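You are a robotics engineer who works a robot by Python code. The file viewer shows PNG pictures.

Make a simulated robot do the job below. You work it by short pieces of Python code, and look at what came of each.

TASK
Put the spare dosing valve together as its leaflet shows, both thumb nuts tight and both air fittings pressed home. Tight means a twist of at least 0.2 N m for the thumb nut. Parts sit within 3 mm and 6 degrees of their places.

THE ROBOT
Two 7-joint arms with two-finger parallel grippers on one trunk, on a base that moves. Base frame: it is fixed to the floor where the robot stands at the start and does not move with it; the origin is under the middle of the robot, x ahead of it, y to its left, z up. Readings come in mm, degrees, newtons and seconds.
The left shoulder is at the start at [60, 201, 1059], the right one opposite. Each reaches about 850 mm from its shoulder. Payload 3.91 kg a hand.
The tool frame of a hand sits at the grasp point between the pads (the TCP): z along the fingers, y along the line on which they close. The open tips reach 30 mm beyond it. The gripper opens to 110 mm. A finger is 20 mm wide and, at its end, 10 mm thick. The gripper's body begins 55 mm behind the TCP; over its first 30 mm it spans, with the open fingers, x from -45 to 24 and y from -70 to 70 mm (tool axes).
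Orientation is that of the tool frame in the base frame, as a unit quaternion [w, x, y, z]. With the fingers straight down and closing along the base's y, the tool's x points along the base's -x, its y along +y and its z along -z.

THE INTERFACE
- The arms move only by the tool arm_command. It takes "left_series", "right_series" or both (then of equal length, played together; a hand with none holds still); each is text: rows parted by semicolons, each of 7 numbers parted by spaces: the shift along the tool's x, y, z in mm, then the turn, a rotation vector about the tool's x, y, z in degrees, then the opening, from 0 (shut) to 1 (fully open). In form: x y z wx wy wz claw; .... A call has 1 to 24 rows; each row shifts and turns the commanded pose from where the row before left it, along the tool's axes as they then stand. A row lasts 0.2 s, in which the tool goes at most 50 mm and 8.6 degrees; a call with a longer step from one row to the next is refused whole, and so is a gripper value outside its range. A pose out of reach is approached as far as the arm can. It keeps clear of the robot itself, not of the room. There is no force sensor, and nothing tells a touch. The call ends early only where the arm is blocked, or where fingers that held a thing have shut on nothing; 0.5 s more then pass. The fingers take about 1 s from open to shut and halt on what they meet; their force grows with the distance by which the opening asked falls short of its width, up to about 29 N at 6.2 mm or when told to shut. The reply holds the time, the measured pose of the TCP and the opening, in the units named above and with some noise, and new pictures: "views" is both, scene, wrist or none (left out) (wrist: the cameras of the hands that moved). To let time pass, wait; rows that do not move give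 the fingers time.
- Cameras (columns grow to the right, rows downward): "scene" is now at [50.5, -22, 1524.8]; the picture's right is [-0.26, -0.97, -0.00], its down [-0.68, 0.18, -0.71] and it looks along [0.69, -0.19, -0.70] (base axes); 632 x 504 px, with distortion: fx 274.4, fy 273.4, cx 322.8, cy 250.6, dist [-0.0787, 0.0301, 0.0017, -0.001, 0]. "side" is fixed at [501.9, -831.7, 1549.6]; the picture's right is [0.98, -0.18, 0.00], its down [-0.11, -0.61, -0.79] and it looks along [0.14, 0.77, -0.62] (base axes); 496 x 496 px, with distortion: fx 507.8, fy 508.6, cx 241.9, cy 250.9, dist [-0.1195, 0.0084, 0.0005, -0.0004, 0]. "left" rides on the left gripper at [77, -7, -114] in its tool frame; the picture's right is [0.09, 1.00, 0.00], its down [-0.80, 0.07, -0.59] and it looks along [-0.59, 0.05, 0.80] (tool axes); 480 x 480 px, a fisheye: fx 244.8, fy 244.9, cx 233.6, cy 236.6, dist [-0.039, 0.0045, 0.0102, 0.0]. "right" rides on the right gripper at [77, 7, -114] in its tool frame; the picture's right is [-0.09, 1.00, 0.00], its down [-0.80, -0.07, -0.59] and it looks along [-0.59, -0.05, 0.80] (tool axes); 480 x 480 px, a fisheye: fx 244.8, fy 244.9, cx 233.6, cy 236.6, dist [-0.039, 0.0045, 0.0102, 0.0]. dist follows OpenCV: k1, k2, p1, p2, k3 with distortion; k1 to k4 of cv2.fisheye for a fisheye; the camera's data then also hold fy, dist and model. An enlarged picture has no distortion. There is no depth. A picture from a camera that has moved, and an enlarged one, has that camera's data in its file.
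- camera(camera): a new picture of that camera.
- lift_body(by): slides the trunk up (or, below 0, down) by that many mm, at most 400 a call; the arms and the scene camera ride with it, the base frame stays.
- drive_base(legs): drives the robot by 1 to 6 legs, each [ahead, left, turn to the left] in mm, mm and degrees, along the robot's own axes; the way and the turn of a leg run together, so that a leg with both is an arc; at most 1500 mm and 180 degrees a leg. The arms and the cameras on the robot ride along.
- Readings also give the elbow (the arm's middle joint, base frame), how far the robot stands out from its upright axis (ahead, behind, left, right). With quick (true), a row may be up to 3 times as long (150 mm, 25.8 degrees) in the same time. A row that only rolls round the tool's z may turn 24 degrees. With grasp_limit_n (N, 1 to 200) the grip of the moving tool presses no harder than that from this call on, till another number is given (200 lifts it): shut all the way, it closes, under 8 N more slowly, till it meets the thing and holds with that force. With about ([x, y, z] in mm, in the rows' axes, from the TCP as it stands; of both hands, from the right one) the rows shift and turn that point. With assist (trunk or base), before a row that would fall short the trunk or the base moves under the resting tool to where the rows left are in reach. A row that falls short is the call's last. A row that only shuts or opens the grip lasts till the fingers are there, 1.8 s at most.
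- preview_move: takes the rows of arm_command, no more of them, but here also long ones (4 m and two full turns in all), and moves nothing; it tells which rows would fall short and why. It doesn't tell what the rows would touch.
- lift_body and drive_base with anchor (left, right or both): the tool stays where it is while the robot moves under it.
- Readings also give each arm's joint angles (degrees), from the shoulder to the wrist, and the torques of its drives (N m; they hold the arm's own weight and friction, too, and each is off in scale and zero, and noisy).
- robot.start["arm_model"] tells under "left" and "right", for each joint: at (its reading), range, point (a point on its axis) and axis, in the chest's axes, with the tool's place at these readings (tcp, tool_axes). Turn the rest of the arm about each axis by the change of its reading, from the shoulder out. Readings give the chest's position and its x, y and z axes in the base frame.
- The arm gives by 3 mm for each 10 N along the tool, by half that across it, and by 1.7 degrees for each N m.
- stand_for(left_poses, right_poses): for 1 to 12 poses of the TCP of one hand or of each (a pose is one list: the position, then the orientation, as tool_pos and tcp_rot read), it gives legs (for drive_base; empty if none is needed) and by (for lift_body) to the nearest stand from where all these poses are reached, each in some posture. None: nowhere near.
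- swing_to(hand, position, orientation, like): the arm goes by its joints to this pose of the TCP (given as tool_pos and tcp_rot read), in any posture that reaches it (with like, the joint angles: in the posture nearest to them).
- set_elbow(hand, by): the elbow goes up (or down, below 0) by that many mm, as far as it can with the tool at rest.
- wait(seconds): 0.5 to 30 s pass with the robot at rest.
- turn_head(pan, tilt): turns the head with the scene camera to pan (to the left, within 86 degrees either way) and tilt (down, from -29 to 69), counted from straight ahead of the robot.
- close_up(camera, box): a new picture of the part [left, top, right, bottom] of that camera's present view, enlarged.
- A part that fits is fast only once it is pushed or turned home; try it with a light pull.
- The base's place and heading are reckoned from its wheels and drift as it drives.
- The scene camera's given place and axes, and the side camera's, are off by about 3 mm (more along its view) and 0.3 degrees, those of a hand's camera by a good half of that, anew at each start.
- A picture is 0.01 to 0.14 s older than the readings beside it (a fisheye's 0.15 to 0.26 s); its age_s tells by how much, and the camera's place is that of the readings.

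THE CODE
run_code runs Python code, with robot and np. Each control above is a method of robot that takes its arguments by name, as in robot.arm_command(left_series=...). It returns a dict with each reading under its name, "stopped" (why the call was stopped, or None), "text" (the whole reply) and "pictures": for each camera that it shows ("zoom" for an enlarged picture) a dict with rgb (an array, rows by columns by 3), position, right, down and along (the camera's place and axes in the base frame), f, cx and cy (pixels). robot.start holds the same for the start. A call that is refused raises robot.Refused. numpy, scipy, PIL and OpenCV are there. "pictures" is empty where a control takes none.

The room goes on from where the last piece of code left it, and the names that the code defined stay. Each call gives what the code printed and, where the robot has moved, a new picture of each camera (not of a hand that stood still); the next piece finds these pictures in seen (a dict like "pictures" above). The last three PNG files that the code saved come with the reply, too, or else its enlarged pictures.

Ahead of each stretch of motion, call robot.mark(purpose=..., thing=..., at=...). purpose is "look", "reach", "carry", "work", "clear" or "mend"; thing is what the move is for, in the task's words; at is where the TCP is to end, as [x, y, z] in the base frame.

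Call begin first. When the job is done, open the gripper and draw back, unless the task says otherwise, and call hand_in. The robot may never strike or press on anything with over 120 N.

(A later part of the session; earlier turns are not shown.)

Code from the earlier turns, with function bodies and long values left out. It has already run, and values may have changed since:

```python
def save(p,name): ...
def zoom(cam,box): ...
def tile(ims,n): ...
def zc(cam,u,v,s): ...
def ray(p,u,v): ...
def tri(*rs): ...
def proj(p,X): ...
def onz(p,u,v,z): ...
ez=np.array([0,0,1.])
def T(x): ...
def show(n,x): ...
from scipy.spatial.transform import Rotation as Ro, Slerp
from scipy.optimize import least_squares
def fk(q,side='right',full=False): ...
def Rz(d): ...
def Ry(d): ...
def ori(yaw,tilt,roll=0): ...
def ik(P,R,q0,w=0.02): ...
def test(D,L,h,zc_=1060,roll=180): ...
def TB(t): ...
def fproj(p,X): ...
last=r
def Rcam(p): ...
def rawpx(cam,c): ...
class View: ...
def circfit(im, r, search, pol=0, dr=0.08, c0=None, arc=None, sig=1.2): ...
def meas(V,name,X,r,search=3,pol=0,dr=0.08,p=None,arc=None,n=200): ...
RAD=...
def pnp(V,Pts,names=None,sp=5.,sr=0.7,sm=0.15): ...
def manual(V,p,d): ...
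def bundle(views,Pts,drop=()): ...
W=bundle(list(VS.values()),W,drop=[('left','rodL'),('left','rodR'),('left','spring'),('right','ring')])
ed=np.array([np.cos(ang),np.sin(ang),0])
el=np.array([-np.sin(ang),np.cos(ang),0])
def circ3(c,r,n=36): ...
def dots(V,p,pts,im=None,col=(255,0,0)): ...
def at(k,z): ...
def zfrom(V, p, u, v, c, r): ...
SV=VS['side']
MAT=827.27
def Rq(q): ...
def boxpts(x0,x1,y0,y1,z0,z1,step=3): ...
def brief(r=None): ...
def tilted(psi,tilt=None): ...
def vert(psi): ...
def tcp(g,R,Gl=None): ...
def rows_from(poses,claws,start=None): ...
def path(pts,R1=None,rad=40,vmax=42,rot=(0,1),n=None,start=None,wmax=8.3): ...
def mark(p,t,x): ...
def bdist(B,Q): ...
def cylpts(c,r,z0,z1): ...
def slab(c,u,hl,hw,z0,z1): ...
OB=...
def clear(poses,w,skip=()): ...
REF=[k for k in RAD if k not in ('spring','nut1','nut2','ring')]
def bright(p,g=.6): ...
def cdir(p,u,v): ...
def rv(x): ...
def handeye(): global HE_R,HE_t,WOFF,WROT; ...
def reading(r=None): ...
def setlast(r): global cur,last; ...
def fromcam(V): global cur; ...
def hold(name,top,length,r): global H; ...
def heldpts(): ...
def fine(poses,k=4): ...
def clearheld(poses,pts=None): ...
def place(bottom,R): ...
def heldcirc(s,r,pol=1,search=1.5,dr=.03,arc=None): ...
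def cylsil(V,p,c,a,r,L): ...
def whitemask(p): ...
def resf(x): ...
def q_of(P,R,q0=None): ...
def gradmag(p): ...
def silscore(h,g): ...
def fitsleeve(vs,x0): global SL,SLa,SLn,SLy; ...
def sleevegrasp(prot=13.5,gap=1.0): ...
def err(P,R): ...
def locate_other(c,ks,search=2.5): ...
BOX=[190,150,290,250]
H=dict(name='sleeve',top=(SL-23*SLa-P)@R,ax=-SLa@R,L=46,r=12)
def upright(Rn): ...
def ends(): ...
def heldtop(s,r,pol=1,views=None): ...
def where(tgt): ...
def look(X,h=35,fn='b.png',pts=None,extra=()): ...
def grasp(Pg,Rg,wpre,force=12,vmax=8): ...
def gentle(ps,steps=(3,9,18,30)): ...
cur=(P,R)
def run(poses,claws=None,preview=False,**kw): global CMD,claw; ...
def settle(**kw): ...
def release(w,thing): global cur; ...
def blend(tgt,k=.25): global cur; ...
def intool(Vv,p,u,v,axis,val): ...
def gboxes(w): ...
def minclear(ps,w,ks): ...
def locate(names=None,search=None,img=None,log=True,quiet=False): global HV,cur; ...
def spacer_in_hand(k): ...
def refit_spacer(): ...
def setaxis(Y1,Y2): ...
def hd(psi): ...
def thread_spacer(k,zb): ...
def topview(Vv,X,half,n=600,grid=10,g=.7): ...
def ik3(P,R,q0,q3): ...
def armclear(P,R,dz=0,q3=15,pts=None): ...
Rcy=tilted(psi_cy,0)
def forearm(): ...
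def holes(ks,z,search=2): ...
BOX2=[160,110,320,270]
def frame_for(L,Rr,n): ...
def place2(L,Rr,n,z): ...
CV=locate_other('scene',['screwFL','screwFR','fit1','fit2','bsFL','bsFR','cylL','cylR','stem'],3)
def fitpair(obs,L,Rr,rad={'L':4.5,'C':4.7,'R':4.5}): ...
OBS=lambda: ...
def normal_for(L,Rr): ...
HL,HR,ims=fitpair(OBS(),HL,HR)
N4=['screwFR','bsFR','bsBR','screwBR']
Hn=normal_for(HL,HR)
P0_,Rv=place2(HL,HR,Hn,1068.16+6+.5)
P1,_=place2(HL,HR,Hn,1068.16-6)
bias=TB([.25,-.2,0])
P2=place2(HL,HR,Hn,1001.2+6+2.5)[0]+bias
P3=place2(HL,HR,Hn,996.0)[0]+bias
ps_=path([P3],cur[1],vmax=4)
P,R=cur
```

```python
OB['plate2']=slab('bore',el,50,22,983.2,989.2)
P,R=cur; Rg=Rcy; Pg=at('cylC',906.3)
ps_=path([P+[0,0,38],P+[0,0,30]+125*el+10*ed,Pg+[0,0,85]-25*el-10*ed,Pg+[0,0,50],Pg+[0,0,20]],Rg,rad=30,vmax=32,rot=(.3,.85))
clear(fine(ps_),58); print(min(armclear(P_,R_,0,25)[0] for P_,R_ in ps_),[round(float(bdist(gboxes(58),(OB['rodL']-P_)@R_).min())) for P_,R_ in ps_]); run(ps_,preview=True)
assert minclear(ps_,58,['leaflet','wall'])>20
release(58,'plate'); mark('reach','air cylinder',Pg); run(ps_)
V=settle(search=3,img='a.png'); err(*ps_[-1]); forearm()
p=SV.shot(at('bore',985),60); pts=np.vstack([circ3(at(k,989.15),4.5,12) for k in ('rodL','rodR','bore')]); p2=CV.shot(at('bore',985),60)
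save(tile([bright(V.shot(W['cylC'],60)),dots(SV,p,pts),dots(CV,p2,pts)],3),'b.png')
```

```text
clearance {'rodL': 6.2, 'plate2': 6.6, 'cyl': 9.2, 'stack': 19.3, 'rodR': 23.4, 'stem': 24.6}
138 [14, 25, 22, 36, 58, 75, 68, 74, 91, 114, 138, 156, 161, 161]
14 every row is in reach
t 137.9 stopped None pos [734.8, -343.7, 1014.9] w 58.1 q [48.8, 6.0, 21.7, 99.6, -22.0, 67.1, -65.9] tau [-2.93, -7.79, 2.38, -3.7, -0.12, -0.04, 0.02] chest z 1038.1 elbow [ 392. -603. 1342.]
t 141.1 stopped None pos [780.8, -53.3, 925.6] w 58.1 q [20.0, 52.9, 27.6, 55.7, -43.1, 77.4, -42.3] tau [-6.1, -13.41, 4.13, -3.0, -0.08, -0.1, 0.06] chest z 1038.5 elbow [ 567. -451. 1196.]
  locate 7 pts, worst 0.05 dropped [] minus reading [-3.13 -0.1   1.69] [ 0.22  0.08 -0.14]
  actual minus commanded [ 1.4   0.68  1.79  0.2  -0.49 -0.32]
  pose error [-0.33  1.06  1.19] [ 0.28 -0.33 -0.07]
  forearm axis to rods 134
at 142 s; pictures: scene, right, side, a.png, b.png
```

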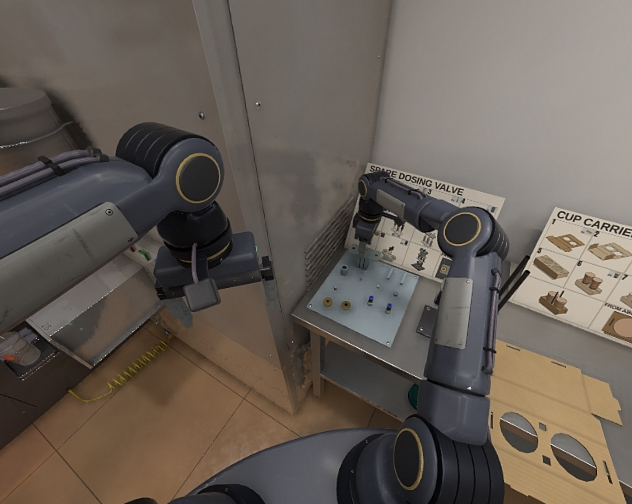

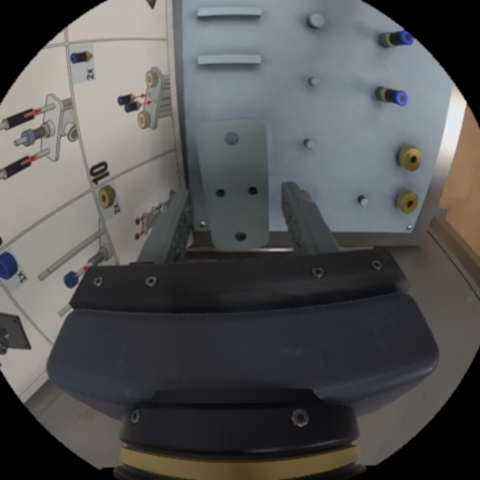

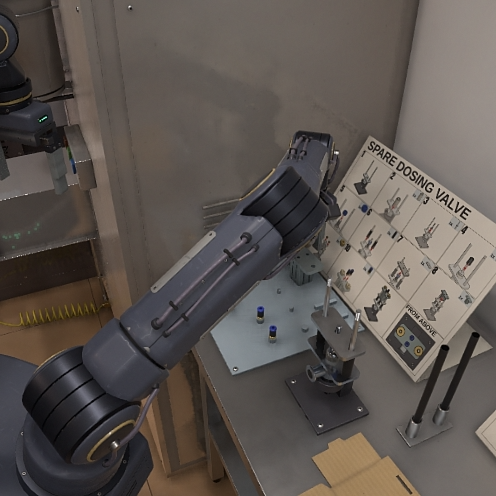

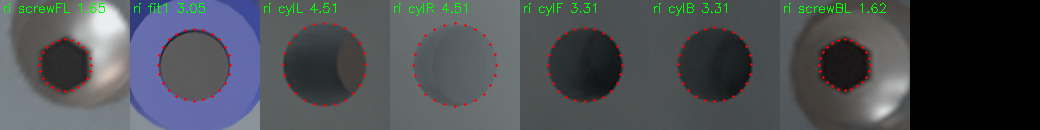

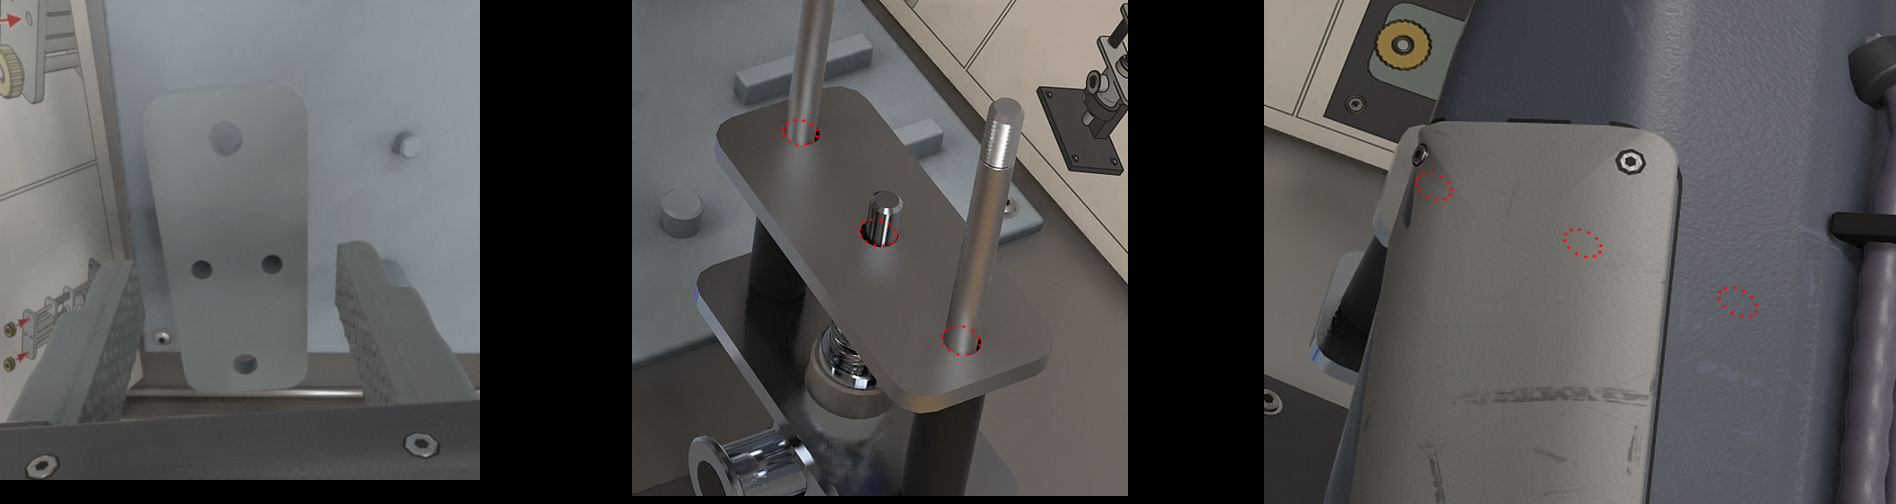

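```python
for k in ('cylL','cylR','cylF','cylB'): REF.remove(k)
blend(ps_[-1][0]); grasp(Pg,Rg,52,force=26)
V=settle(names=REF+['nut1','nut2'],search=2.5); err(Pg,Rg)
HP,ims=holes(['cylL','cylR','cylF','cylB'],890.28); print(HP); HL,HR=HP['cylL'],HP['cylR']; Hn=normal_for(HL,HR)
PTS=(OB.pop('cyl')-cur[0])@cur[1]
ref0=zoom('right',BOX2); save(tile([bright(ref0),tile(ims,2)],2),'b.png')
Pv,Rv=place2(HL,HR,Hn,1068.16+8+4); P=cur[0]; Pf=Pv+TB([.3,.8,0])
ps_=gentle(path([P+[0,0,90],Pf+110*el+62*ed+[0,0,12],Pf+52*ed+[0,0,16],Pf+[0,0,15],Pf],Rv,rad=35,vmax=28,rot=(.2,.7)),(3,9,18))
clear(fine(ps_),44); clearheld(ps_,PTS); clearheld(ps_[:-2],PTS); run(ps_,preview=True)
```

```text
clearance {'cyl': 4.0, 'ncup': 35.8, 'leaflet': 43.9, 'pegs': 47.2, 'mat': 49.0, 'wall': 53.5}
t 143.9 stopped None pos [781.7, -54.9, 904.9] w 44.0 q [20.7, 54.4, 27.0, 56.4, -43.2, 75.7, -42.4] tau [-5.89, -13.17, 4.02, -3.51, -0.22, 0.03, 0.04] chest z 1038.5 elbow [ 572. -451. 1191.]
  locate 3 pts, worst 0.05 dropped ['nut1'] minus reading [-4.17 -0.23  0.86] [ 0.11  0.18 -0.27]
  actual minus commanded [ 1.14 -0.38  1.25  0.09  0.11 -0.43]
  pose error [-0.51 -0.87 -0.54] [-0.11  0.6  -0.11]
   cylL [-0.64 -0.94  0.  ] 4.48 0.56
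   cylR [-0.79 -0.56  0.  ] 4.5 0.54
   cylF [-0.69 -0.71  0.  ] 3.3 1.0
   cylB [-0.79 -0.79  0.  ] 3.3 0.94
{'cylL': array([-37.92,   0.04,  15.45]), 'cylR': array([37.61,  0.01, 15.52]), 'cylF': array([-0.21, 10.95, 15.6 ]), 'cylB': array([ -0.17, -10.92,  15.37])}
  clearance {'rodL': 20.3, 'rodR': 27.9, 'ncup': 38.3, 'leaflet': 48.1, 'mat': 48.9, 'pegs': 49.3}
  load clearance {'rodR': 7.7, 'rodL': 10.3, 'stem': 21.3, 'plate2': 27.8, 'spL': 35.0}
  load clearance {'rodL': 12.2, 'rodR': 15.5, 'stem': 30.9, 'leaflet': 35.1, 'ncup': 35.6}
21 every row is in reach
at 144 s; pictures: scene, right, side, b.png
```

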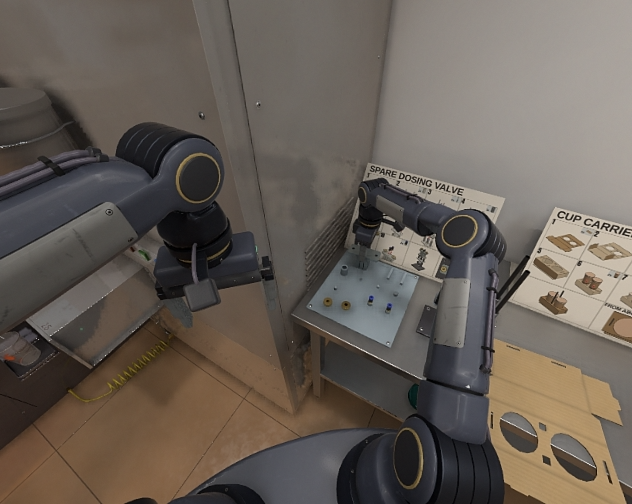

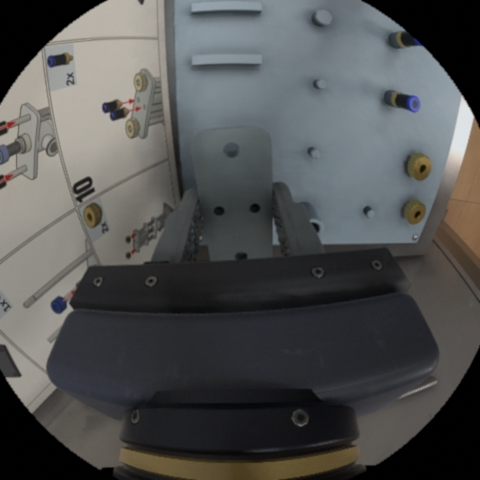

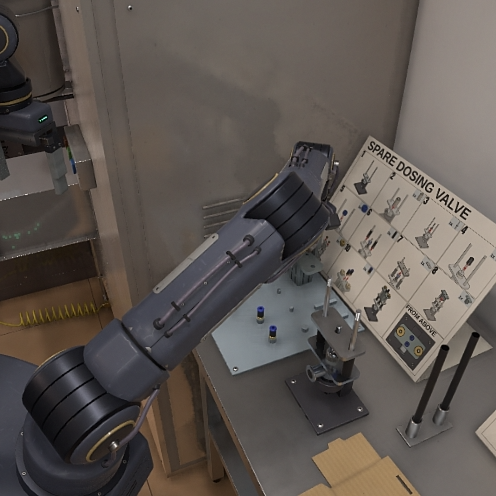

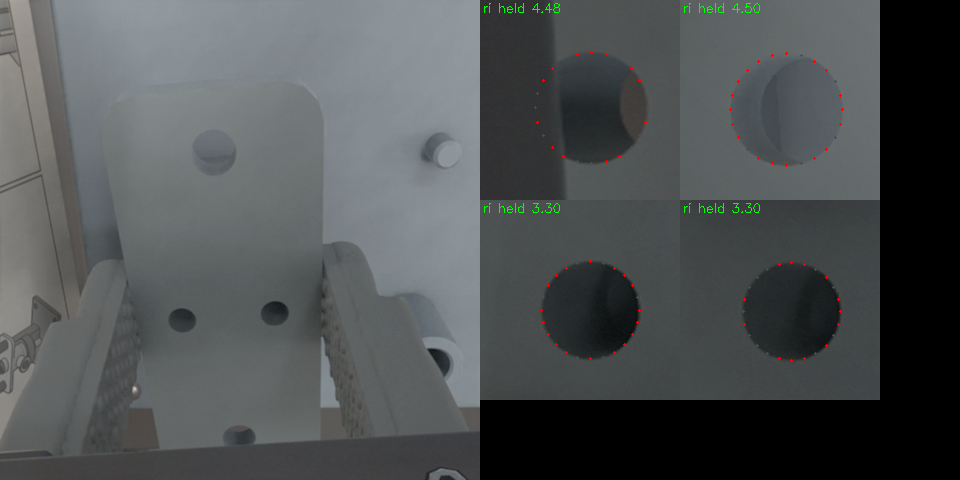

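```python
cur=(cur[0],Ro.from_matrix([cur[1],Rg,Rg]).mean().as_matrix())
Pf=Pv+TB([.3,.5,2.5])
ps_=gentle(path([P+[0,0,90],Pf+110*el+66*ed+[0,0,12],Pf+58*ed-2*el+[0,0,16],Pf+[0,0,15],Pf],Rv,rad=32,vmax=27,rot=(.2,.7)),(3,9,18))
mark('carry','air cylinder',Pv-[0,0,28]); run(ps_)
V=settle(names=N4,search=3,img='a.png'); err(Pv,Rv)
CV=locate_other('scene',['screwFL','screwFR','fit1','fit2','bsFL','bsFR','screwBL','screwBR'],3)
P,R=cur; pts=np.vstack([circ3(P+R@HP[k],RAD[k][0],12) for k in HP])
X=at('bore',1060); p=CV.shot(X,60)
look(X,65,pts=pts,extra=[dots(CV,p,pts),bright(zoom('right',BOX2))])
```

```text
t 149.4 stopped None pos [738.0, -355.4, 1097.6] w 44.0 q [51.2, 0.9, 25.2, 90.0, -18.9, 80.4, -70.4] tau [-2.9, -7.98, 2.45, -4.78, -0.11, 0.0, 0.04] chest z 1038.7 elbow [ 361. -601. 1356.]
  locate 3 pts, worst 0.02 dropped ['screwBR'] minus reading [-3.39  0.18  0.99] [ 0.07  0.09 -0.1 ]
  actual minus commanded [ 0.18 -0.41  0.47 -0.05 -0.33 -0.  ]
  pose error [2.11 0.38 3.05] [-0.21 -0.04  0.35]
scene [ 0.05 -0.36 -0.06  0.02  0.01  0.02] {'screwFL': 0.01, 'screwFR': 0.06, 'fit1': 0.04, 'fit2': 0.02, 'bsFL': 0.01, 'bsFR': 0.02, 'screwBL': 0.01, 'screwBR': 0.02}
at 150 s; pictures: scene, right, side, a.png, b.png
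```

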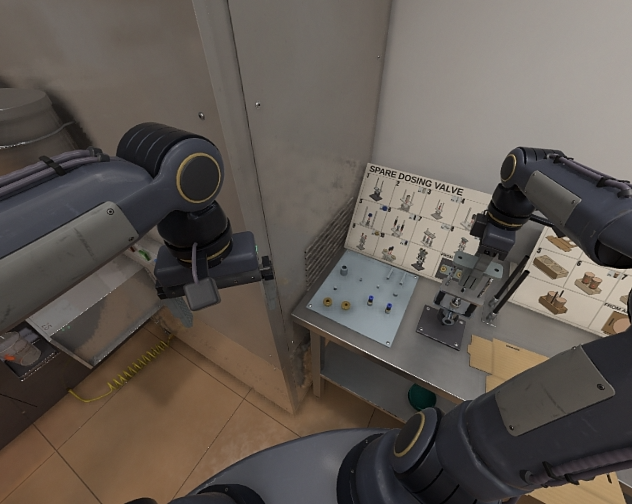

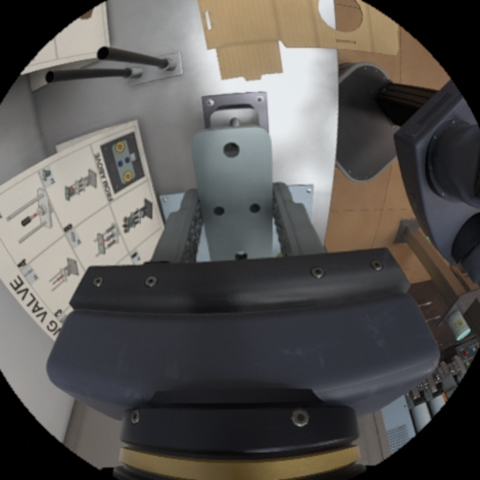

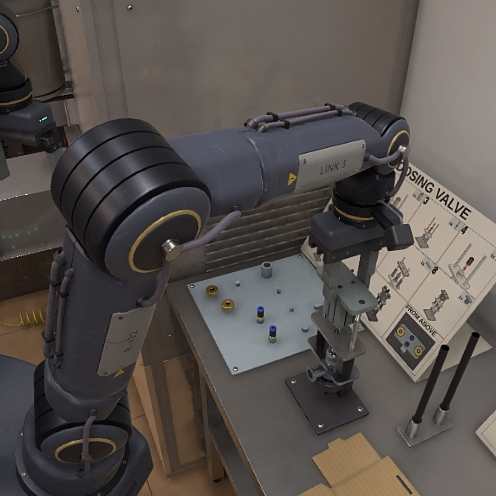

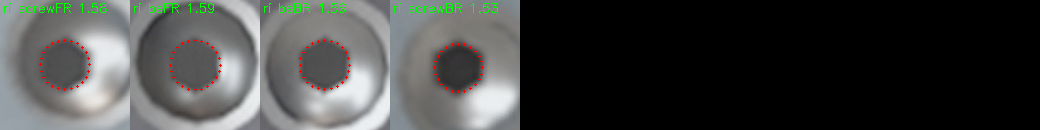

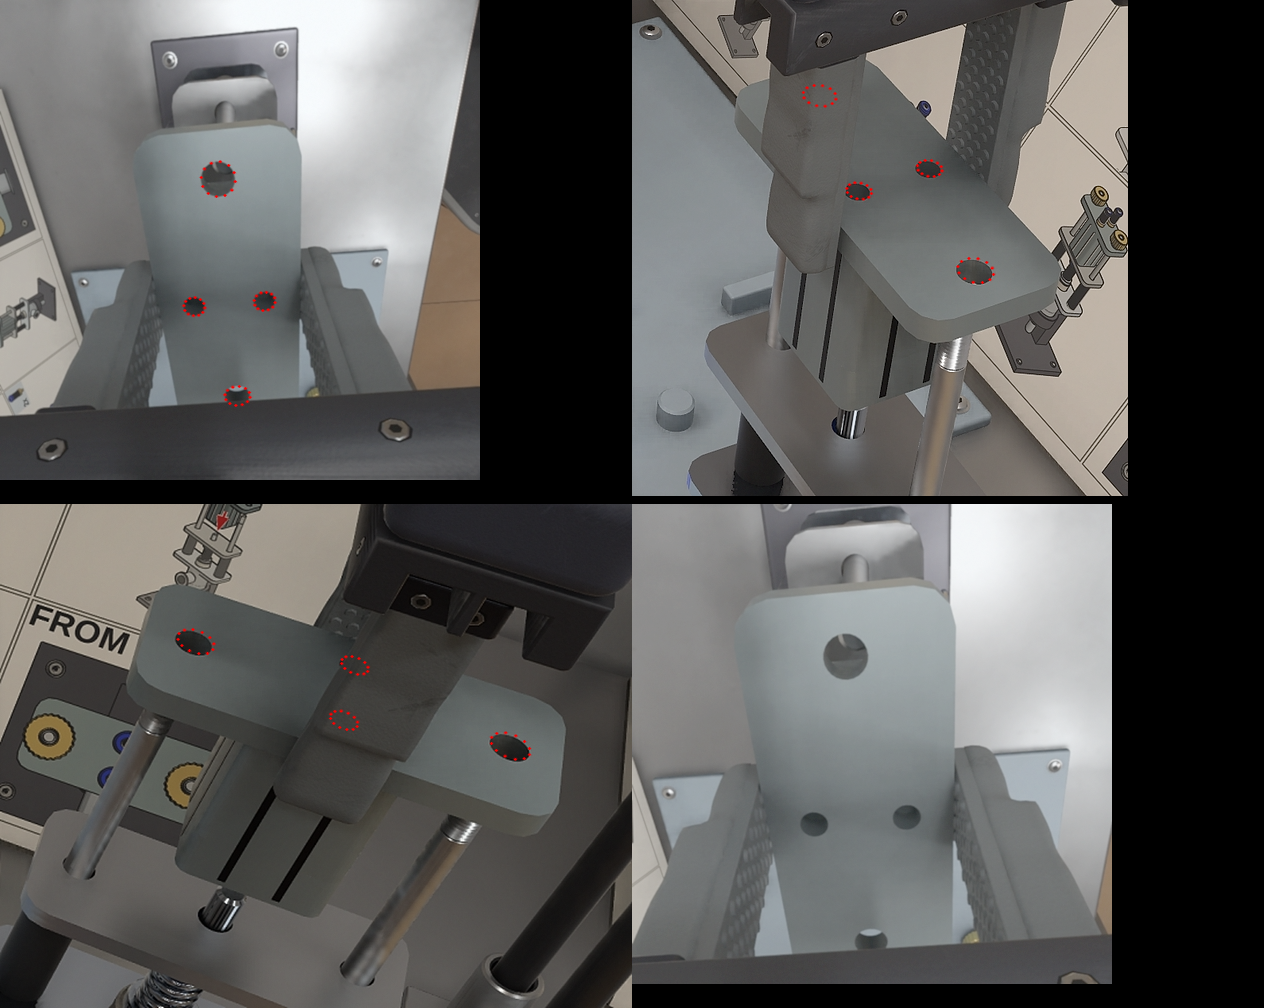

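```python
CM={'cylL':38*el,'cylR':-38*el,'cylF':-11*ed,'cylB':11*ed}; RAD['cylF']=RAD['cylB']=(3.3,1)
def fitcyl(c0,Rc0,obs):
    rs=[]; ims=[]
    for Vv,k,w in obs:
        Y,rr,sc,im=meas(Vv,'held',c0+Rc0@CM[k],RAD[k][0],search=2,dr=.01,n=150); rs.append((k,Vv.o,Vv.obs.pop('held')@Vv.R,w)); ims.append(im)
    f=lambda x:np.r_[np.concatenate([w*np.cross(x[:3]+rv(x[3:])@CM[k]-o,d) for k,o,d,w in rs])/.05,(x[3:]-x0[3:])/1.]
    x0=np.r_[c0,np.degrees(Ro.from_matrix(Rc0).as_rotvec())]; s=least_squares(f,x0,loss='soft_l1')
    print('  cyl top centre',T(s.x[:3]-at('bore',0)),'rot',T(s.x[3:]),'res',np.linalg.norm(s.fun[:-3].reshape(-1,3),axis=1)*.05)
    return s.x[:3],rv(s.x[3:]),ims
OC=lambda:[(SV,'cylR',1),(SV,'cylF',1),(SV,'cylB',1),(CV,'cylL',1),(CV,'cylR',1),(HV,'cylR',.4),(HV,'cylF',.4),(HV,'cylB',.4)]
P,R=cur; c,Rc_,ims=fitcyl(P+R@(HL+HR)/2,R@Rv.T,OC()); Hc,HRc=(c-P)@R,R.T@Rc_; print(Hc,HRc@ez)
def placec(z): R=HRc.T; return at('bore',z)-R@Hc,R
Pv,Rv=placec(1068.16+8+2.8); blend(Pv,.25); run(path([Pv],Rv,n=2))
V=settle(names=N4,search=3); err(Pv,Rv); P,R=cur
c,Rc_,ims=fitcyl(P+R@Hc,R@HRc,OC()); save(tile(ims,8),'a.png'); print((c-P)@R,R.T@Rc_@ez)
```

```text
cyl top centre [   1.84    0.49 1082.66] rot [-0.25 -0.49  0.36] res [0.04 0.04 0.05 0.09 0.07 0.15 0.15 0.12]
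[-0.33  0.3  16.03] [ 0.    0.01 -1.  ]
t 150.5 stopped None pos [736.4, -355.7, 1094.4] w 44.0 q [51.4, 0.8, 24.9, 90.7, -18.4, 79.9, -70.2] tau [-2.83, -7.97, 2.32, -4.71, -0.05, -0.09, 0.06] chest z 1038.7 elbow [ 363. -598. 1357.]
  locate 4 pts, worst 0.02 dropped [] minus reading [-3.91 -0.06  0.51] [ 0.08 -0.04 -0.2 ]
  actual minus commanded [-0.65 -0.11  0.59  0.16 -0.59 -0.16]
  pose error [-0.42  0.45  0.12] [ 0.21 -0.26 -0.15]
  cyl top centre [   0.07    0.69 1079.09] rot [ 0.18 -0.09 -0.14] res [0.02 0.07 0.02 0.03 0.05 0.04 0.03 0.05]
[-0.52 -0.11 16.02] [-0.  0. -1.]
at 151 s; pictures: scene, right, side, a.png
```

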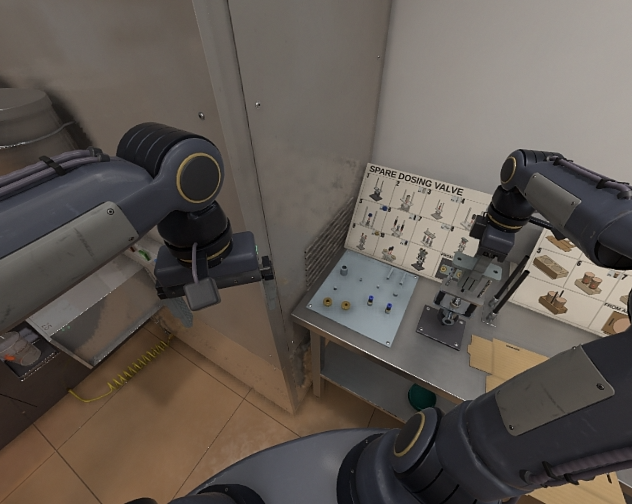

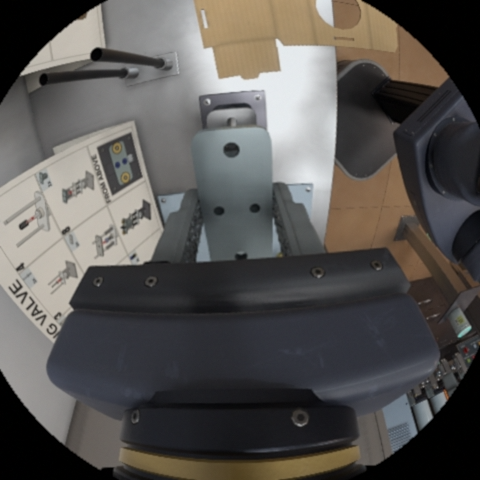

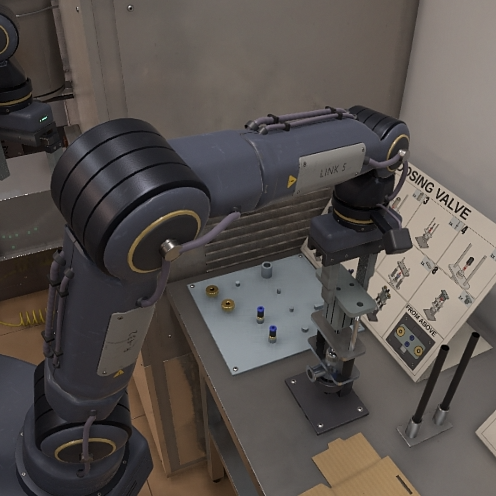

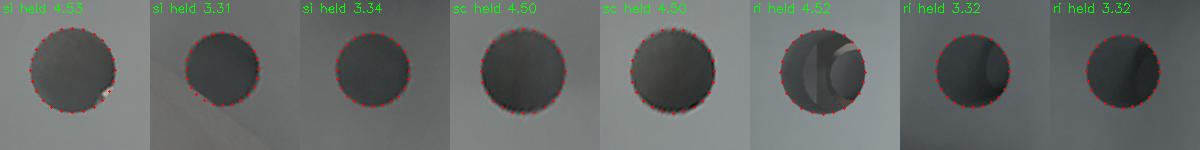

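```python
Hc,HRc=(c-P)@R,R.T@Rc_
P0_,Rv=placec(1077); P1,_=placec(1060); Rh=Ro.from_matrix([Rv,R]).mean().as_matrix()
blend(P0_,.4); run([(P0_,Rh)]+path([P1],Rh,vmax=3.5,start=(P0_,Rh)))
V=settle(names=N4+['rodR'],search=3); err(P1,Rv); P,R=cur
OC2=lambda:[(SV,'cylF',1),(SV,'cylB',1),(HV,'cylF',.6),(HV,'cylB',.6)]
c,Rc_,ims=fitcyl(P+R@Hc,R@HRc,OC2())
if c[2]<1062:
    run(path([placec(1052.2)[0]],R,vmax=3.5)); V=settle(names=N4+['rodR'],search=3); P,R=cur
    c,Rc_,ims=fitcyl(P+R@Hc,R@HRc,OC2())
look(at('bore',1025),62,pts=np.vstack([circ3(c+Rc_@CM[k],RAD[k][0],12) for k in CM]))
```

```text
t 152.9 stopped None pos [737.7, -357.1, 1073.4] w 44.0 q [51.5, 1.9, 24.3, 93.0, -19.0, 77.1, -69.8] tau [-2.55, -7.55, 2.27, -4.98, -0.08, 0.0, 0.01] chest z 1038.7 elbow [ 366. -600. 1353.]
  locate 5 pts, worst 0.02 dropped [] minus reading [-4.59  0.75  1.69] [-0.05 -0.01 -0.19]
  actual minus commanded [-0.03 -0.61 -0.24  0.   -0.11 -0.22]
  pose error [ 0.43 -0.3  -0.83] [-0.06  0.44 -0.14]
  cyl top centre [   0.23   -0.27 1059.03] rot [-0.06  0.65  0.17] res [0.02 0.01 0.02 0.01]
t 154.4 stopped None pos [736.7, -356.2, 1067.6] w 44.0 q [51.5, 2.0, 24.2, 94.1, -19.2, 75.9, -69.6] tau [-2.87, -7.76, 2.54, -4.49, 0.19, 0.26, 0.1] chest z 1038.7 elbow [ 368. -599. 1352.]
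  locate 5 pts, worst 0.03 dropped [] minus reading [-4.47  0.16  1.36] [ 0.01 -0.02 -0.18]
  actual minus commanded [-0.38 -0.4   0.5  -0.03 -0.19 -0.13]
  cyl top centre [  -0.53    0.23 1052.78] rot [-0.1   0.51  0.23] res [0.02 0.   0.02 0.01]
at 155 s; pictures: scene, right, side, b.png
```

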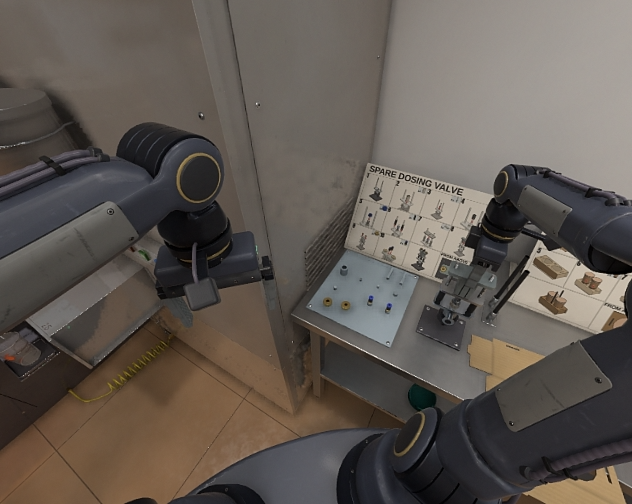

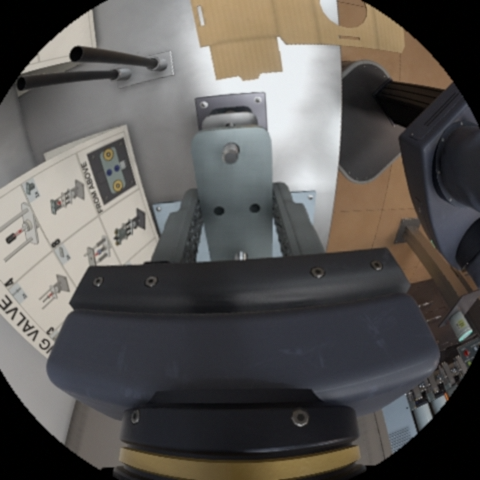

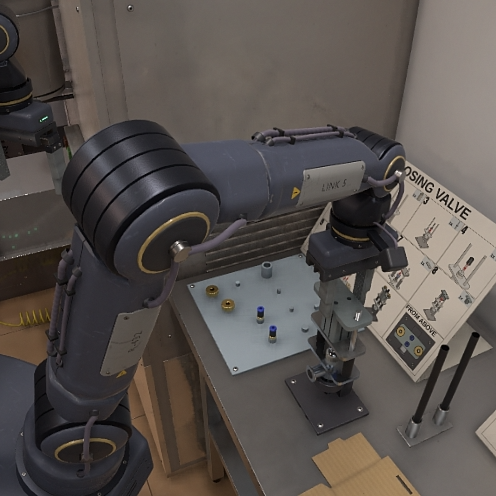

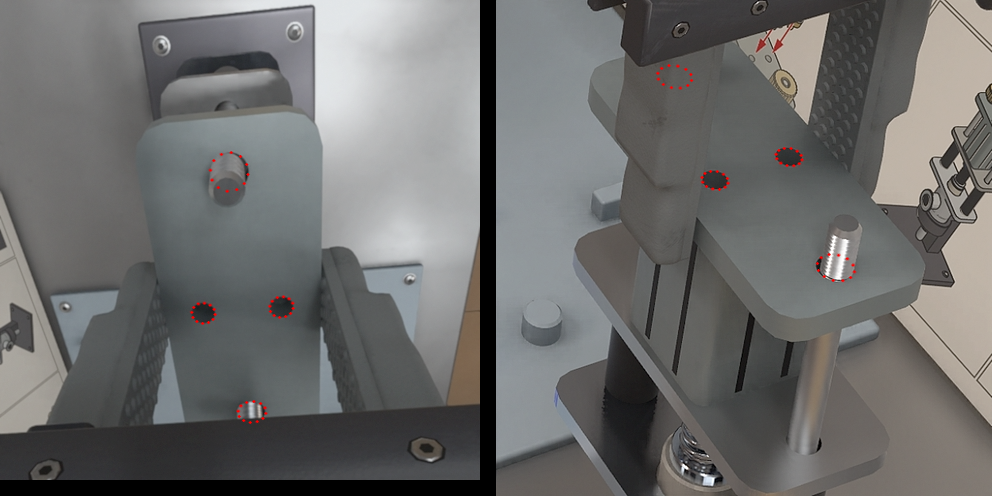

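```python
OB['head']=np.vstack([slab('bore',el,50,22,1044.2,1052.2),slab('bore',el,20,20,989,1044)])
P,R=cur; Rg=tilted(-7,0); Pg=at('nut2',MAT+3+30)
ps_=path([P+[0,0,48],P+[0,0,42]+110*el-25*ed,Pg+[0,0,130]-25*el,Pg+[0,0,60],Pg+[0,0,20]],Rg,rad=35,vmax=34,rot=(.27,.85))
clear(fine(ps_),56); print(min(armclear(P_,R_,0,25,pts=np.vstack([OB['head'],OB['rodL']]))[0] for P_,R_ in ps_),[round(float(bdist(gboxes(56),(np.vstack([OB['head'],OB['rodL']])-P_)@R_).min())) for P_,R_ in ps_])
assert minclear(ps_,56,['leaflet','wall'])>20 and minclear(ps_,56,['head','rodL'])>4
release(56,'air cylinder'); mark('reach','thumb nut',Pg); run(ps_,[56/110]*5+[40/110]*(len(ps_)-5))
NN=['screwFL','fit1','fit2','screwBL','screwBR','screwFR','bsFL','bsBL','nut1','nut2']
V=settle(names=NN,search=3,img='a.png'); err(*ps_[-1])
c,Rc_,ims=fitcyl(at('bore',1052.2),np.eye(3),[(SV,'cylF',1),(SV,'cylB',1),(CV,'cylF',1),(CV,'cylB',1)])
save(tile([bright(V.shot(W['nut2'],25)),SV.shot(at('bore',1000),90),tile(ims,2)],3),'b.png')
```

```text
clearance {'head': 5.3, 'nut1': 7.2, 'nut2': 15.7, 'rodL': 19.6, 'mat': 23.0, 'rodR': 34.8}
170 [5, 21, 23, 21, 42, 60, 73, 87, 92, 86, 91, 106, 122, 139, 147, 153, 152, 152]
t 155.7 stopped None pos [734.5, -356.2, 1068.0] w 56.0 q [51.5, 2.0, 24.2, 94.1, -19.1, 76.0, -69.6] tau [-2.6, -6.98, 2.1, -4.44, -0.07, 0.03, 0.04] chest z 1038.7 elbow [ 367. -597. 1352.]
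t 159.8 stopped None pos [611.9, -112.6, 878.5] w 40.0 q [26.7, 42.6, 39.4, 100.8, -55.1, 60.9, -88.2] tau [-4.5, -10.15, 6.03, -1.89, -0.01, 0.03, 0.02] chest z 1038.7 elbow [ 548. -505. 1238.]
  locate 5 pts, worst 0.1 dropped [] minus reading [-5.08  0.6   1.22] [ 0.02  0.07 -0.21]
  actual minus commanded [ 1.31  0.82 -0.05 -0.16 -0.32 -0.18]
  pose error [ 0.45  1.14 -0.15] [-0.13 -0.13 -0.04]
  cyl top centre [  -1.14   -0.52 1052.62] rot [0.   0.21 0.01] res [0.09 0.07 0.26 0.25]
at 160 s; pictures: scene, right, side, a.png, b.png
```

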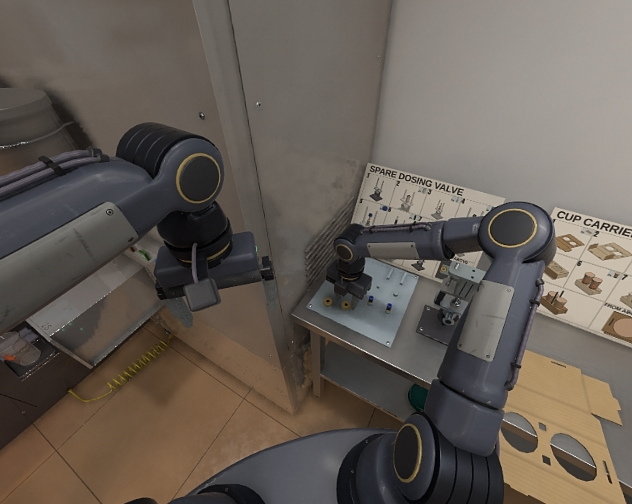

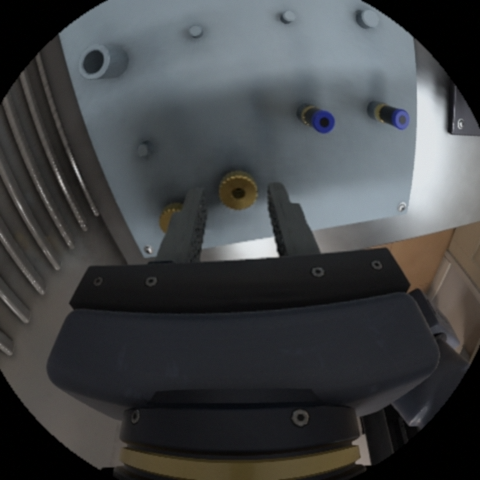

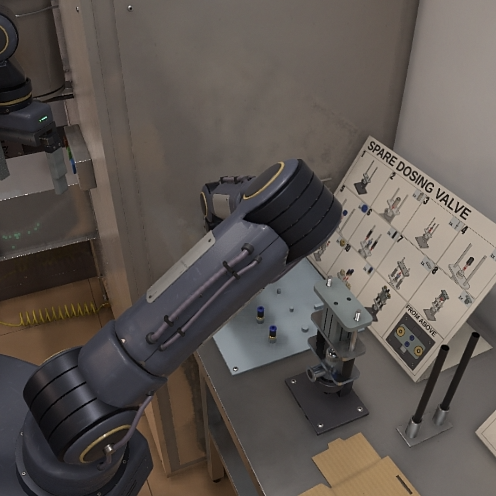

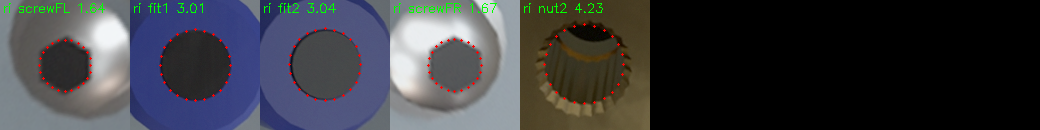

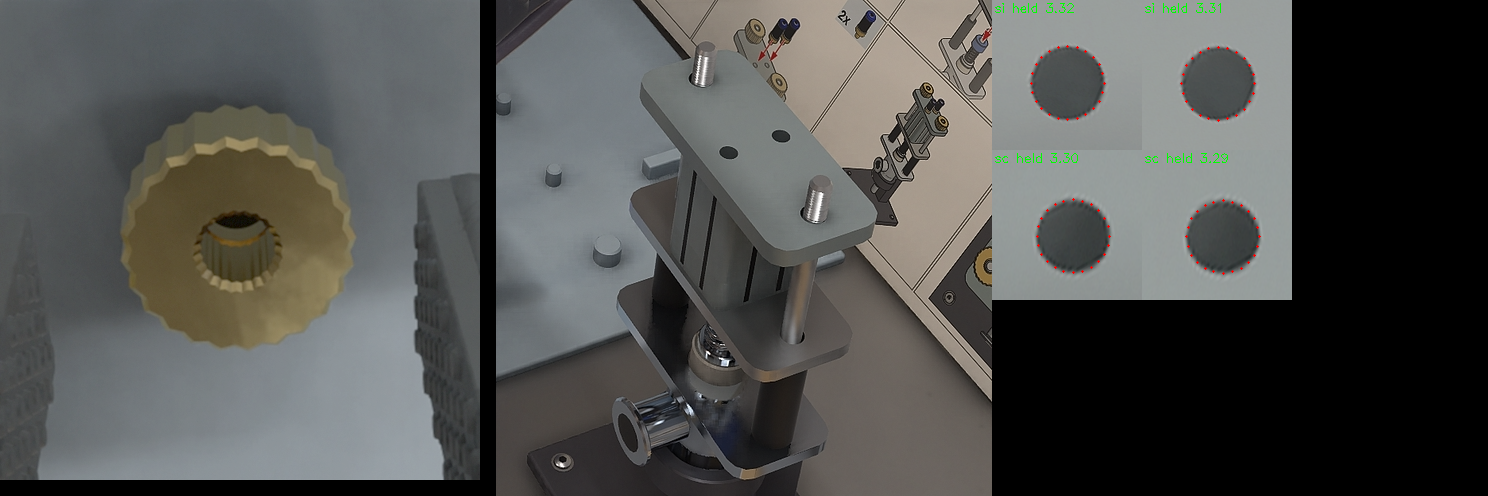

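```python
CV=locate_other('scene',['screwFL','screwFR','fit1','fit2','bsFL','rodL','rodR','screwBR'],3)
c,Rc_,ims=fitcyl(at('bore',1052.2),np.eye(3),[(SV,'cylF',1),(SV,'cylB',1),(CV,'cylF',1),(CV,'cylB',1)])
for k in ('rodL','rodR'):
    Y,rr,sc,im=meas(SV,k,W[k],3,search=1.5,dr=.03); print(k,T(Y-W[k]))
ims=[]
for Vv,k in ((V,'nut2'),(CV,'nut2'),(CV,'nut1')):
    p=Vv.shot(W[k]-[0,0,5],18); ims.append(dots(Vv,p,np.vstack([circ3(at(k,z),r,24) for z,r in ((843.27,12.6),(833.27,13),(MAT,9))]),im=bright(p,.7)))
save(tile(ims,3),'a.png')
```

```text
scene [ 0.27 -0.11  0.35 -0.    0.03  0.02] {'screwFL': 0.03, 'screwFR': 0.04, 'fit1': 0.05, 'fit2': 0.03, 'bsFL': 0.04, 'rodL': 0.09, 'rodR': 0.38, 'screwBR': 0.01}
  cyl top centre [  -0.59    0.11 1052.02] rot [0.   0.16 0.02] res [0.05 0.05 0.06 0.07]
rodL [ 0.01 -0.    0.  ]
rodR [-0.01  0.    0.  ]
at 160 s; pictures: a.png
```

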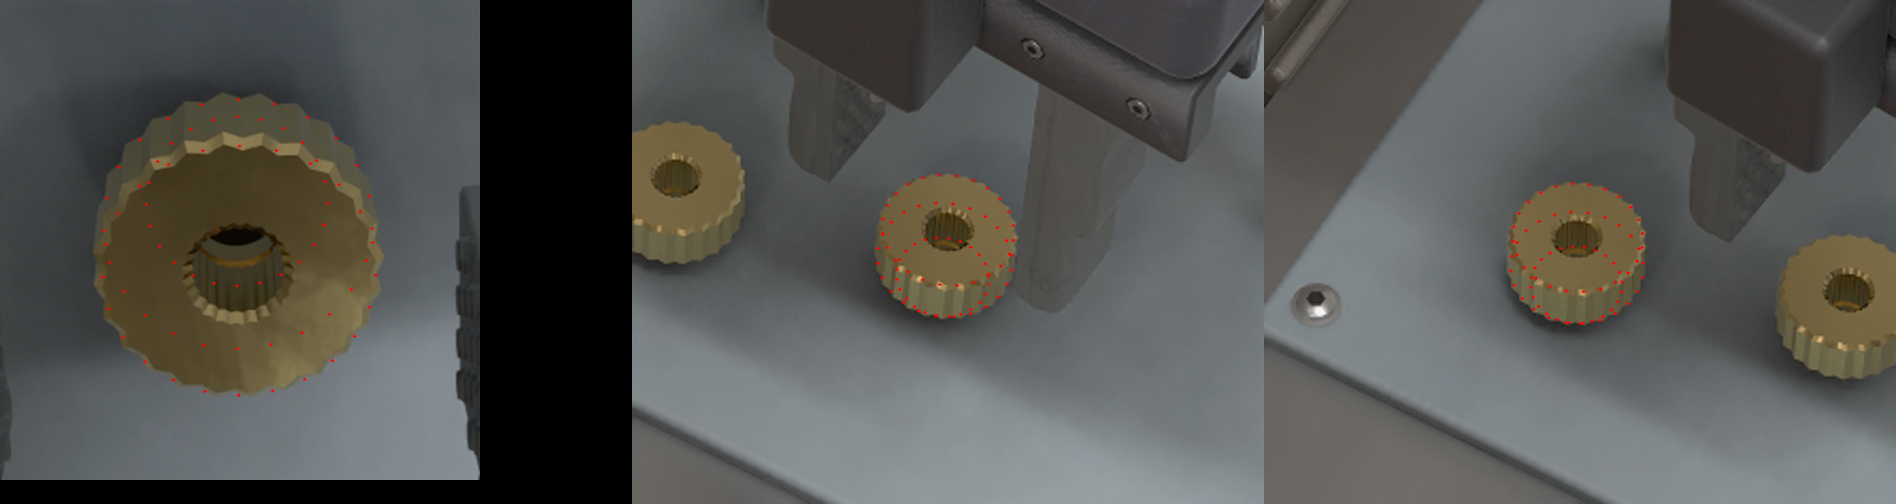

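```python
W['portF'],W['portB']=at(c+Rc_@CM['cylF'],1052.1),at(c+Rc_@CM['cylB'],1052.1); RAD['portF']=RAD['portB']=(3.3,1)
blend(ps_[-1][0]); grasp(Pg,Rg,34,force=20)
V=settle(names=[k for k in NN if k!='nut2'],search=2.5); err(Pg,Rg)
def nut_in_hand(k):
    Y,rr,sc,i1=meas(HV,'held',at(k,842.35),4.25,search=2,pol=0,dr=.02); print(T(Y-W[k]),rr)
    Y2,rr,sc,i2=meas(HV,'held',at(k,843.0),12.6,search=2,pol=0,dr=.02,n=110); print(T(Y2-W[k]),rr)
    hold(k,at((Y+Y2)/2,843.27),16,13); print(H); return [i1,i2]
ims=nut_in_hand('nut2')
ref0=zoom('right',BOX); p=V.shot(W['nut2'],20); save(tile([bright(ref0),dots(V,p,ends(),im=bright(p))]+ims,4),'b.png')
Rv=upright(tilted(-8,0)); Pv=place(W['rodR']+[0,0,3.5],Rv); P=cur[0]; Pf=Pv+TB([1.2,.5,0])
ps_=gentle(path([P+[0,0,110],Pf+150*el-30*ed+[0,0,25],Pf+[0,0,24],Pf],Rv,rad=45,vmax=34,rot=(.2,.8)),(4,14))
clear(fine(ps_),27); clearheld(ps_); run(ps_,preview=True)
```

```text
clearance {'nut2': 2.5, 'mat': 3.0, 'nut1': 10.2, 'fit1': 38.0, 'peg1': 38.9, 'wall': 68.3}
t 162.3 stopped None pos [610.2, -114.7, 858.1] w 25.9 q [27.9, 45.1, 39.4, 101.6, -57.8, 58.9, -86.7] tau [-4.94, -9.91, 6.03, -2.1, -0.02, 0.02, 0.01] chest z 1037.5 elbow [ 560. -501. 1223.]
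  locate 4 pts, worst 0.12 dropped [] minus reading [-4.85  0.69  2.39] [ 0.15  0.07 -0.16]
  actual minus commanded [ 0.03  0.17  0.17  0.16  0.07 -0.06]
  pose error [-1.27 -0.31  0.22] [0.32 0.39 0.12]
[ 0.25 -0.42  0.09] 4.2450537715117544
[ 0.06 -0.31  0.74] 12.464337796011097
{'name': 'nut2', 'top': array([ 1.55, -0.03, 17.21]), 'ax': array([-0.01, -0.  , -1.  ]), 'L': 16, 'r': 13}
  clearance {'mat': 4.0, 'rodR': 11.0, 'nut1': 13.5, 'head': 22.6, 'rodL': 31.0, 'fit1': 40.3}
  load clearance {'rodR': 8.5, 'head': 19.5, 'nut1': 26.8, 'rodL': 27.9, 'fit1': 52.2}
18 every row is in reach
at 163 s; pictures: scene, right, side, b.png
```

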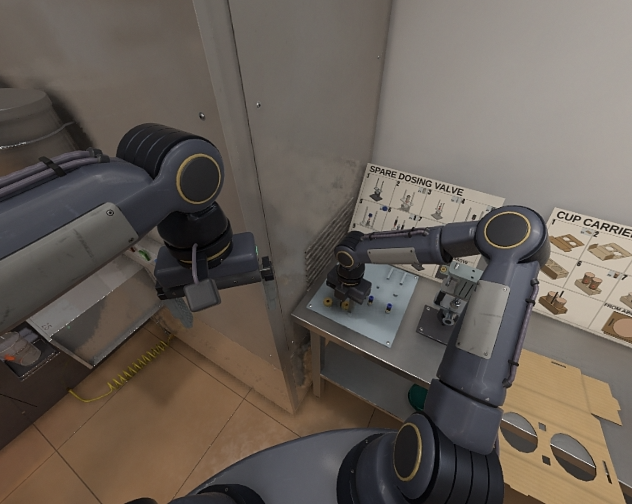

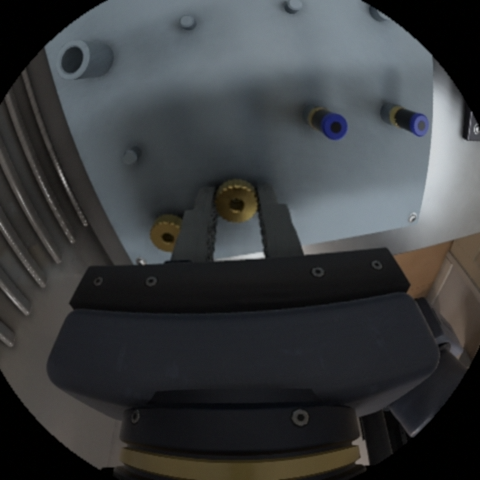

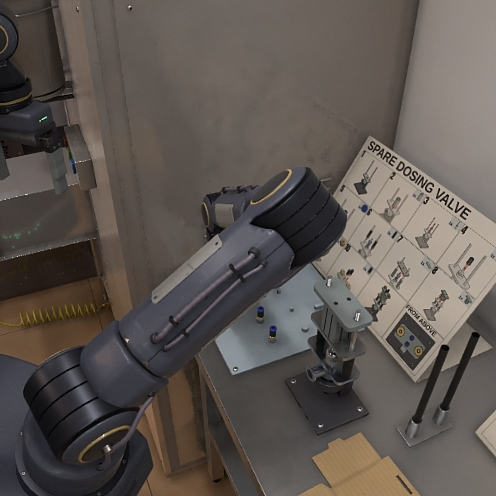

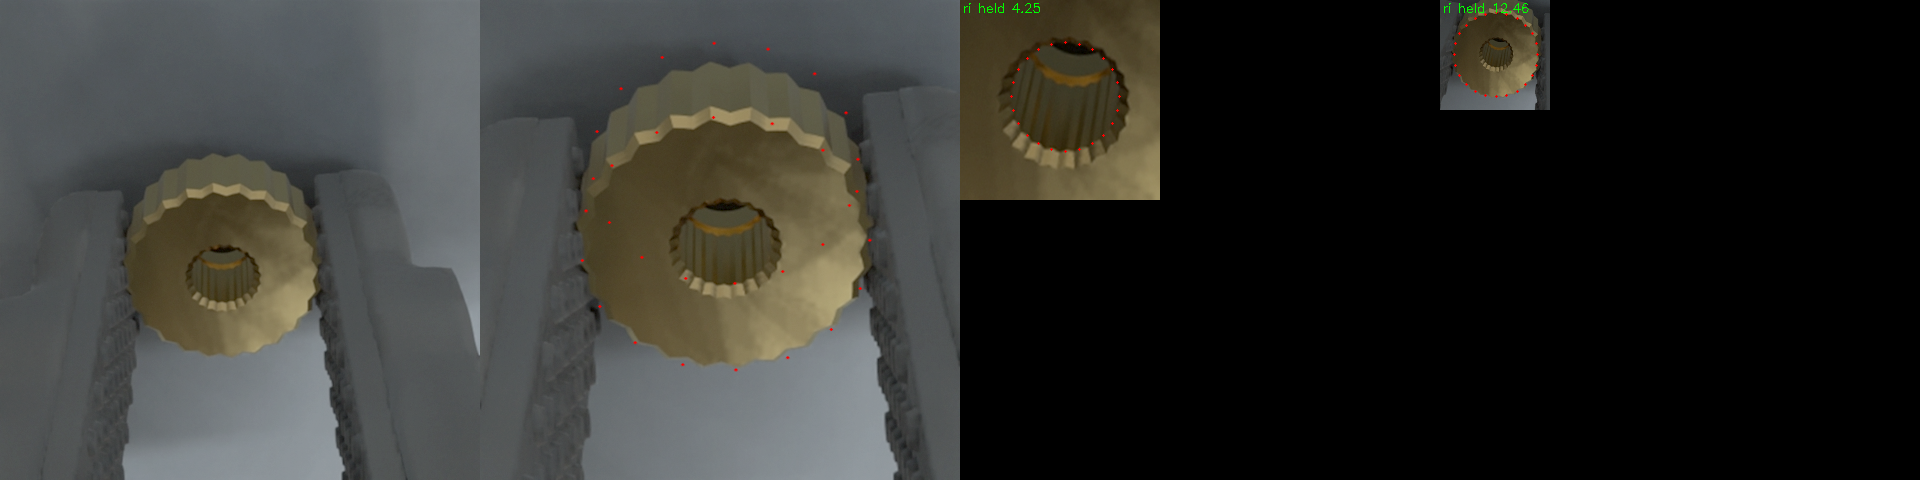

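```python
Pf=Pv+TB([.4,.5,.5])
ps_=gentle(path([P+[0,0,110],Pf+150*el-30*ed+[0,0,25],Pf+[0,0,24],Pf],Rv,rad=45,vmax=34,rot=(.2,.8)),(4,14))
mark('carry','thumb nut',Pv-[0,0,8]); run(ps_)
NV=['screwFL','screwFR','screwBL','screwBR','fit1','fit2','bsFL','bsFR','bsBL','bsBR','rodL','portF','portB']
V=settle(names=NV,search=3,img='a.png'); where(W['rodR']); print(last['text'])
CV=locate_other('scene',['screwFL','screwFR','fit1','fit2','bsFL','bsFR','rodL','screwBR','portF'],3)
p=CV.shot(W['rodR']+[0,0,8],25)
look(W['rodR']+[0,0,8],25,extra=[dots(CV,p,ends()),bright(zoom('right',BOX))])
```

```text
t 166.9 stopped None pos [743.1, -392.7, 1107.1] w 25.5 q [66.2, -1.8, 32.6, 89.3, -15.6, 81.0, -160.5] tau [-2.76, -7.36, 2.0, -4.24, -0.07, -0.13, 0.07] chest z 1039.4 elbow [ 347. -596. 1360.]
  locate 9 pts, worst 0.07 dropped ['screwFR', 'bsFL', 'bsFR'] minus reading [-4.    0.8   1.24] [-0.02  0.08 -0.13]
  actual minus commanded [-0.25  0.62  0.73  0.03 -0.27  0.06]
  bottom minus target [0.34 1.63 5.48] lean deg [-0.34  0.13]
t: 167.4
left_tool_pos: [304.2, -110.3, 1182.3]
left_tcp_rot: [-0.001, -0.469, 0.883, 0.0]
left_grip_width: 109.9
left_joint angles: [-48.6, 9.0, -1.6, 91.9, -13.3, 94.0, 47.8]
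left_joint torques: [-2.04, -4.52, 1.93, -6.6, 0.01, 0.04, 0.01]
left_elbow: [-8.6, -151.8, 1365.8]
right_tool_pos: [742.6, -392.3, 1105.6]
right_tcp_rot: [-0.002, 0.999, 0.032, 0.0]
right_grip_width: 25.5
right_joint angles: [66.2, -1.9, 32.6, 89.5, -15.6, 80.9, -160.4]
right_joint torques: [-2.44, -7.03, 1.8, -4.64, -0.07, -0.02, 0.04]
right_elbow: [456.7, -515.4, 1359.9]
trunk travel left (down, up): [-482.0, 108.0]
robot x, y, heading: [174.0, -390.3, 56.2]
stands out: [382.0, 287.0, 352.0, 566.0]
chest position: [173.1, -388.3, 1039.4]
chest axes: [[0.5606, 0.8281, -0.001], [-0.8281, 0.5606, 0.0008], [0.0012, 0.0004, 1.0]]
head pan, tilt: [-15.1, 44.5]
scene [ 0.23 -0.12  0.1   0.    0.02  0.02] {'screwFL': 0.01, 'screwFR': 0.01, 'fit1': 0.05, 'fit2': 0.01, 'bsFL': 0.02, 'bsFR': 0.03, 'rodL': 0.05, 'screwBR': 0.02, 'portF': 0.06}
at 167 s; pictures: scene, right, side, a.png, b.png
```

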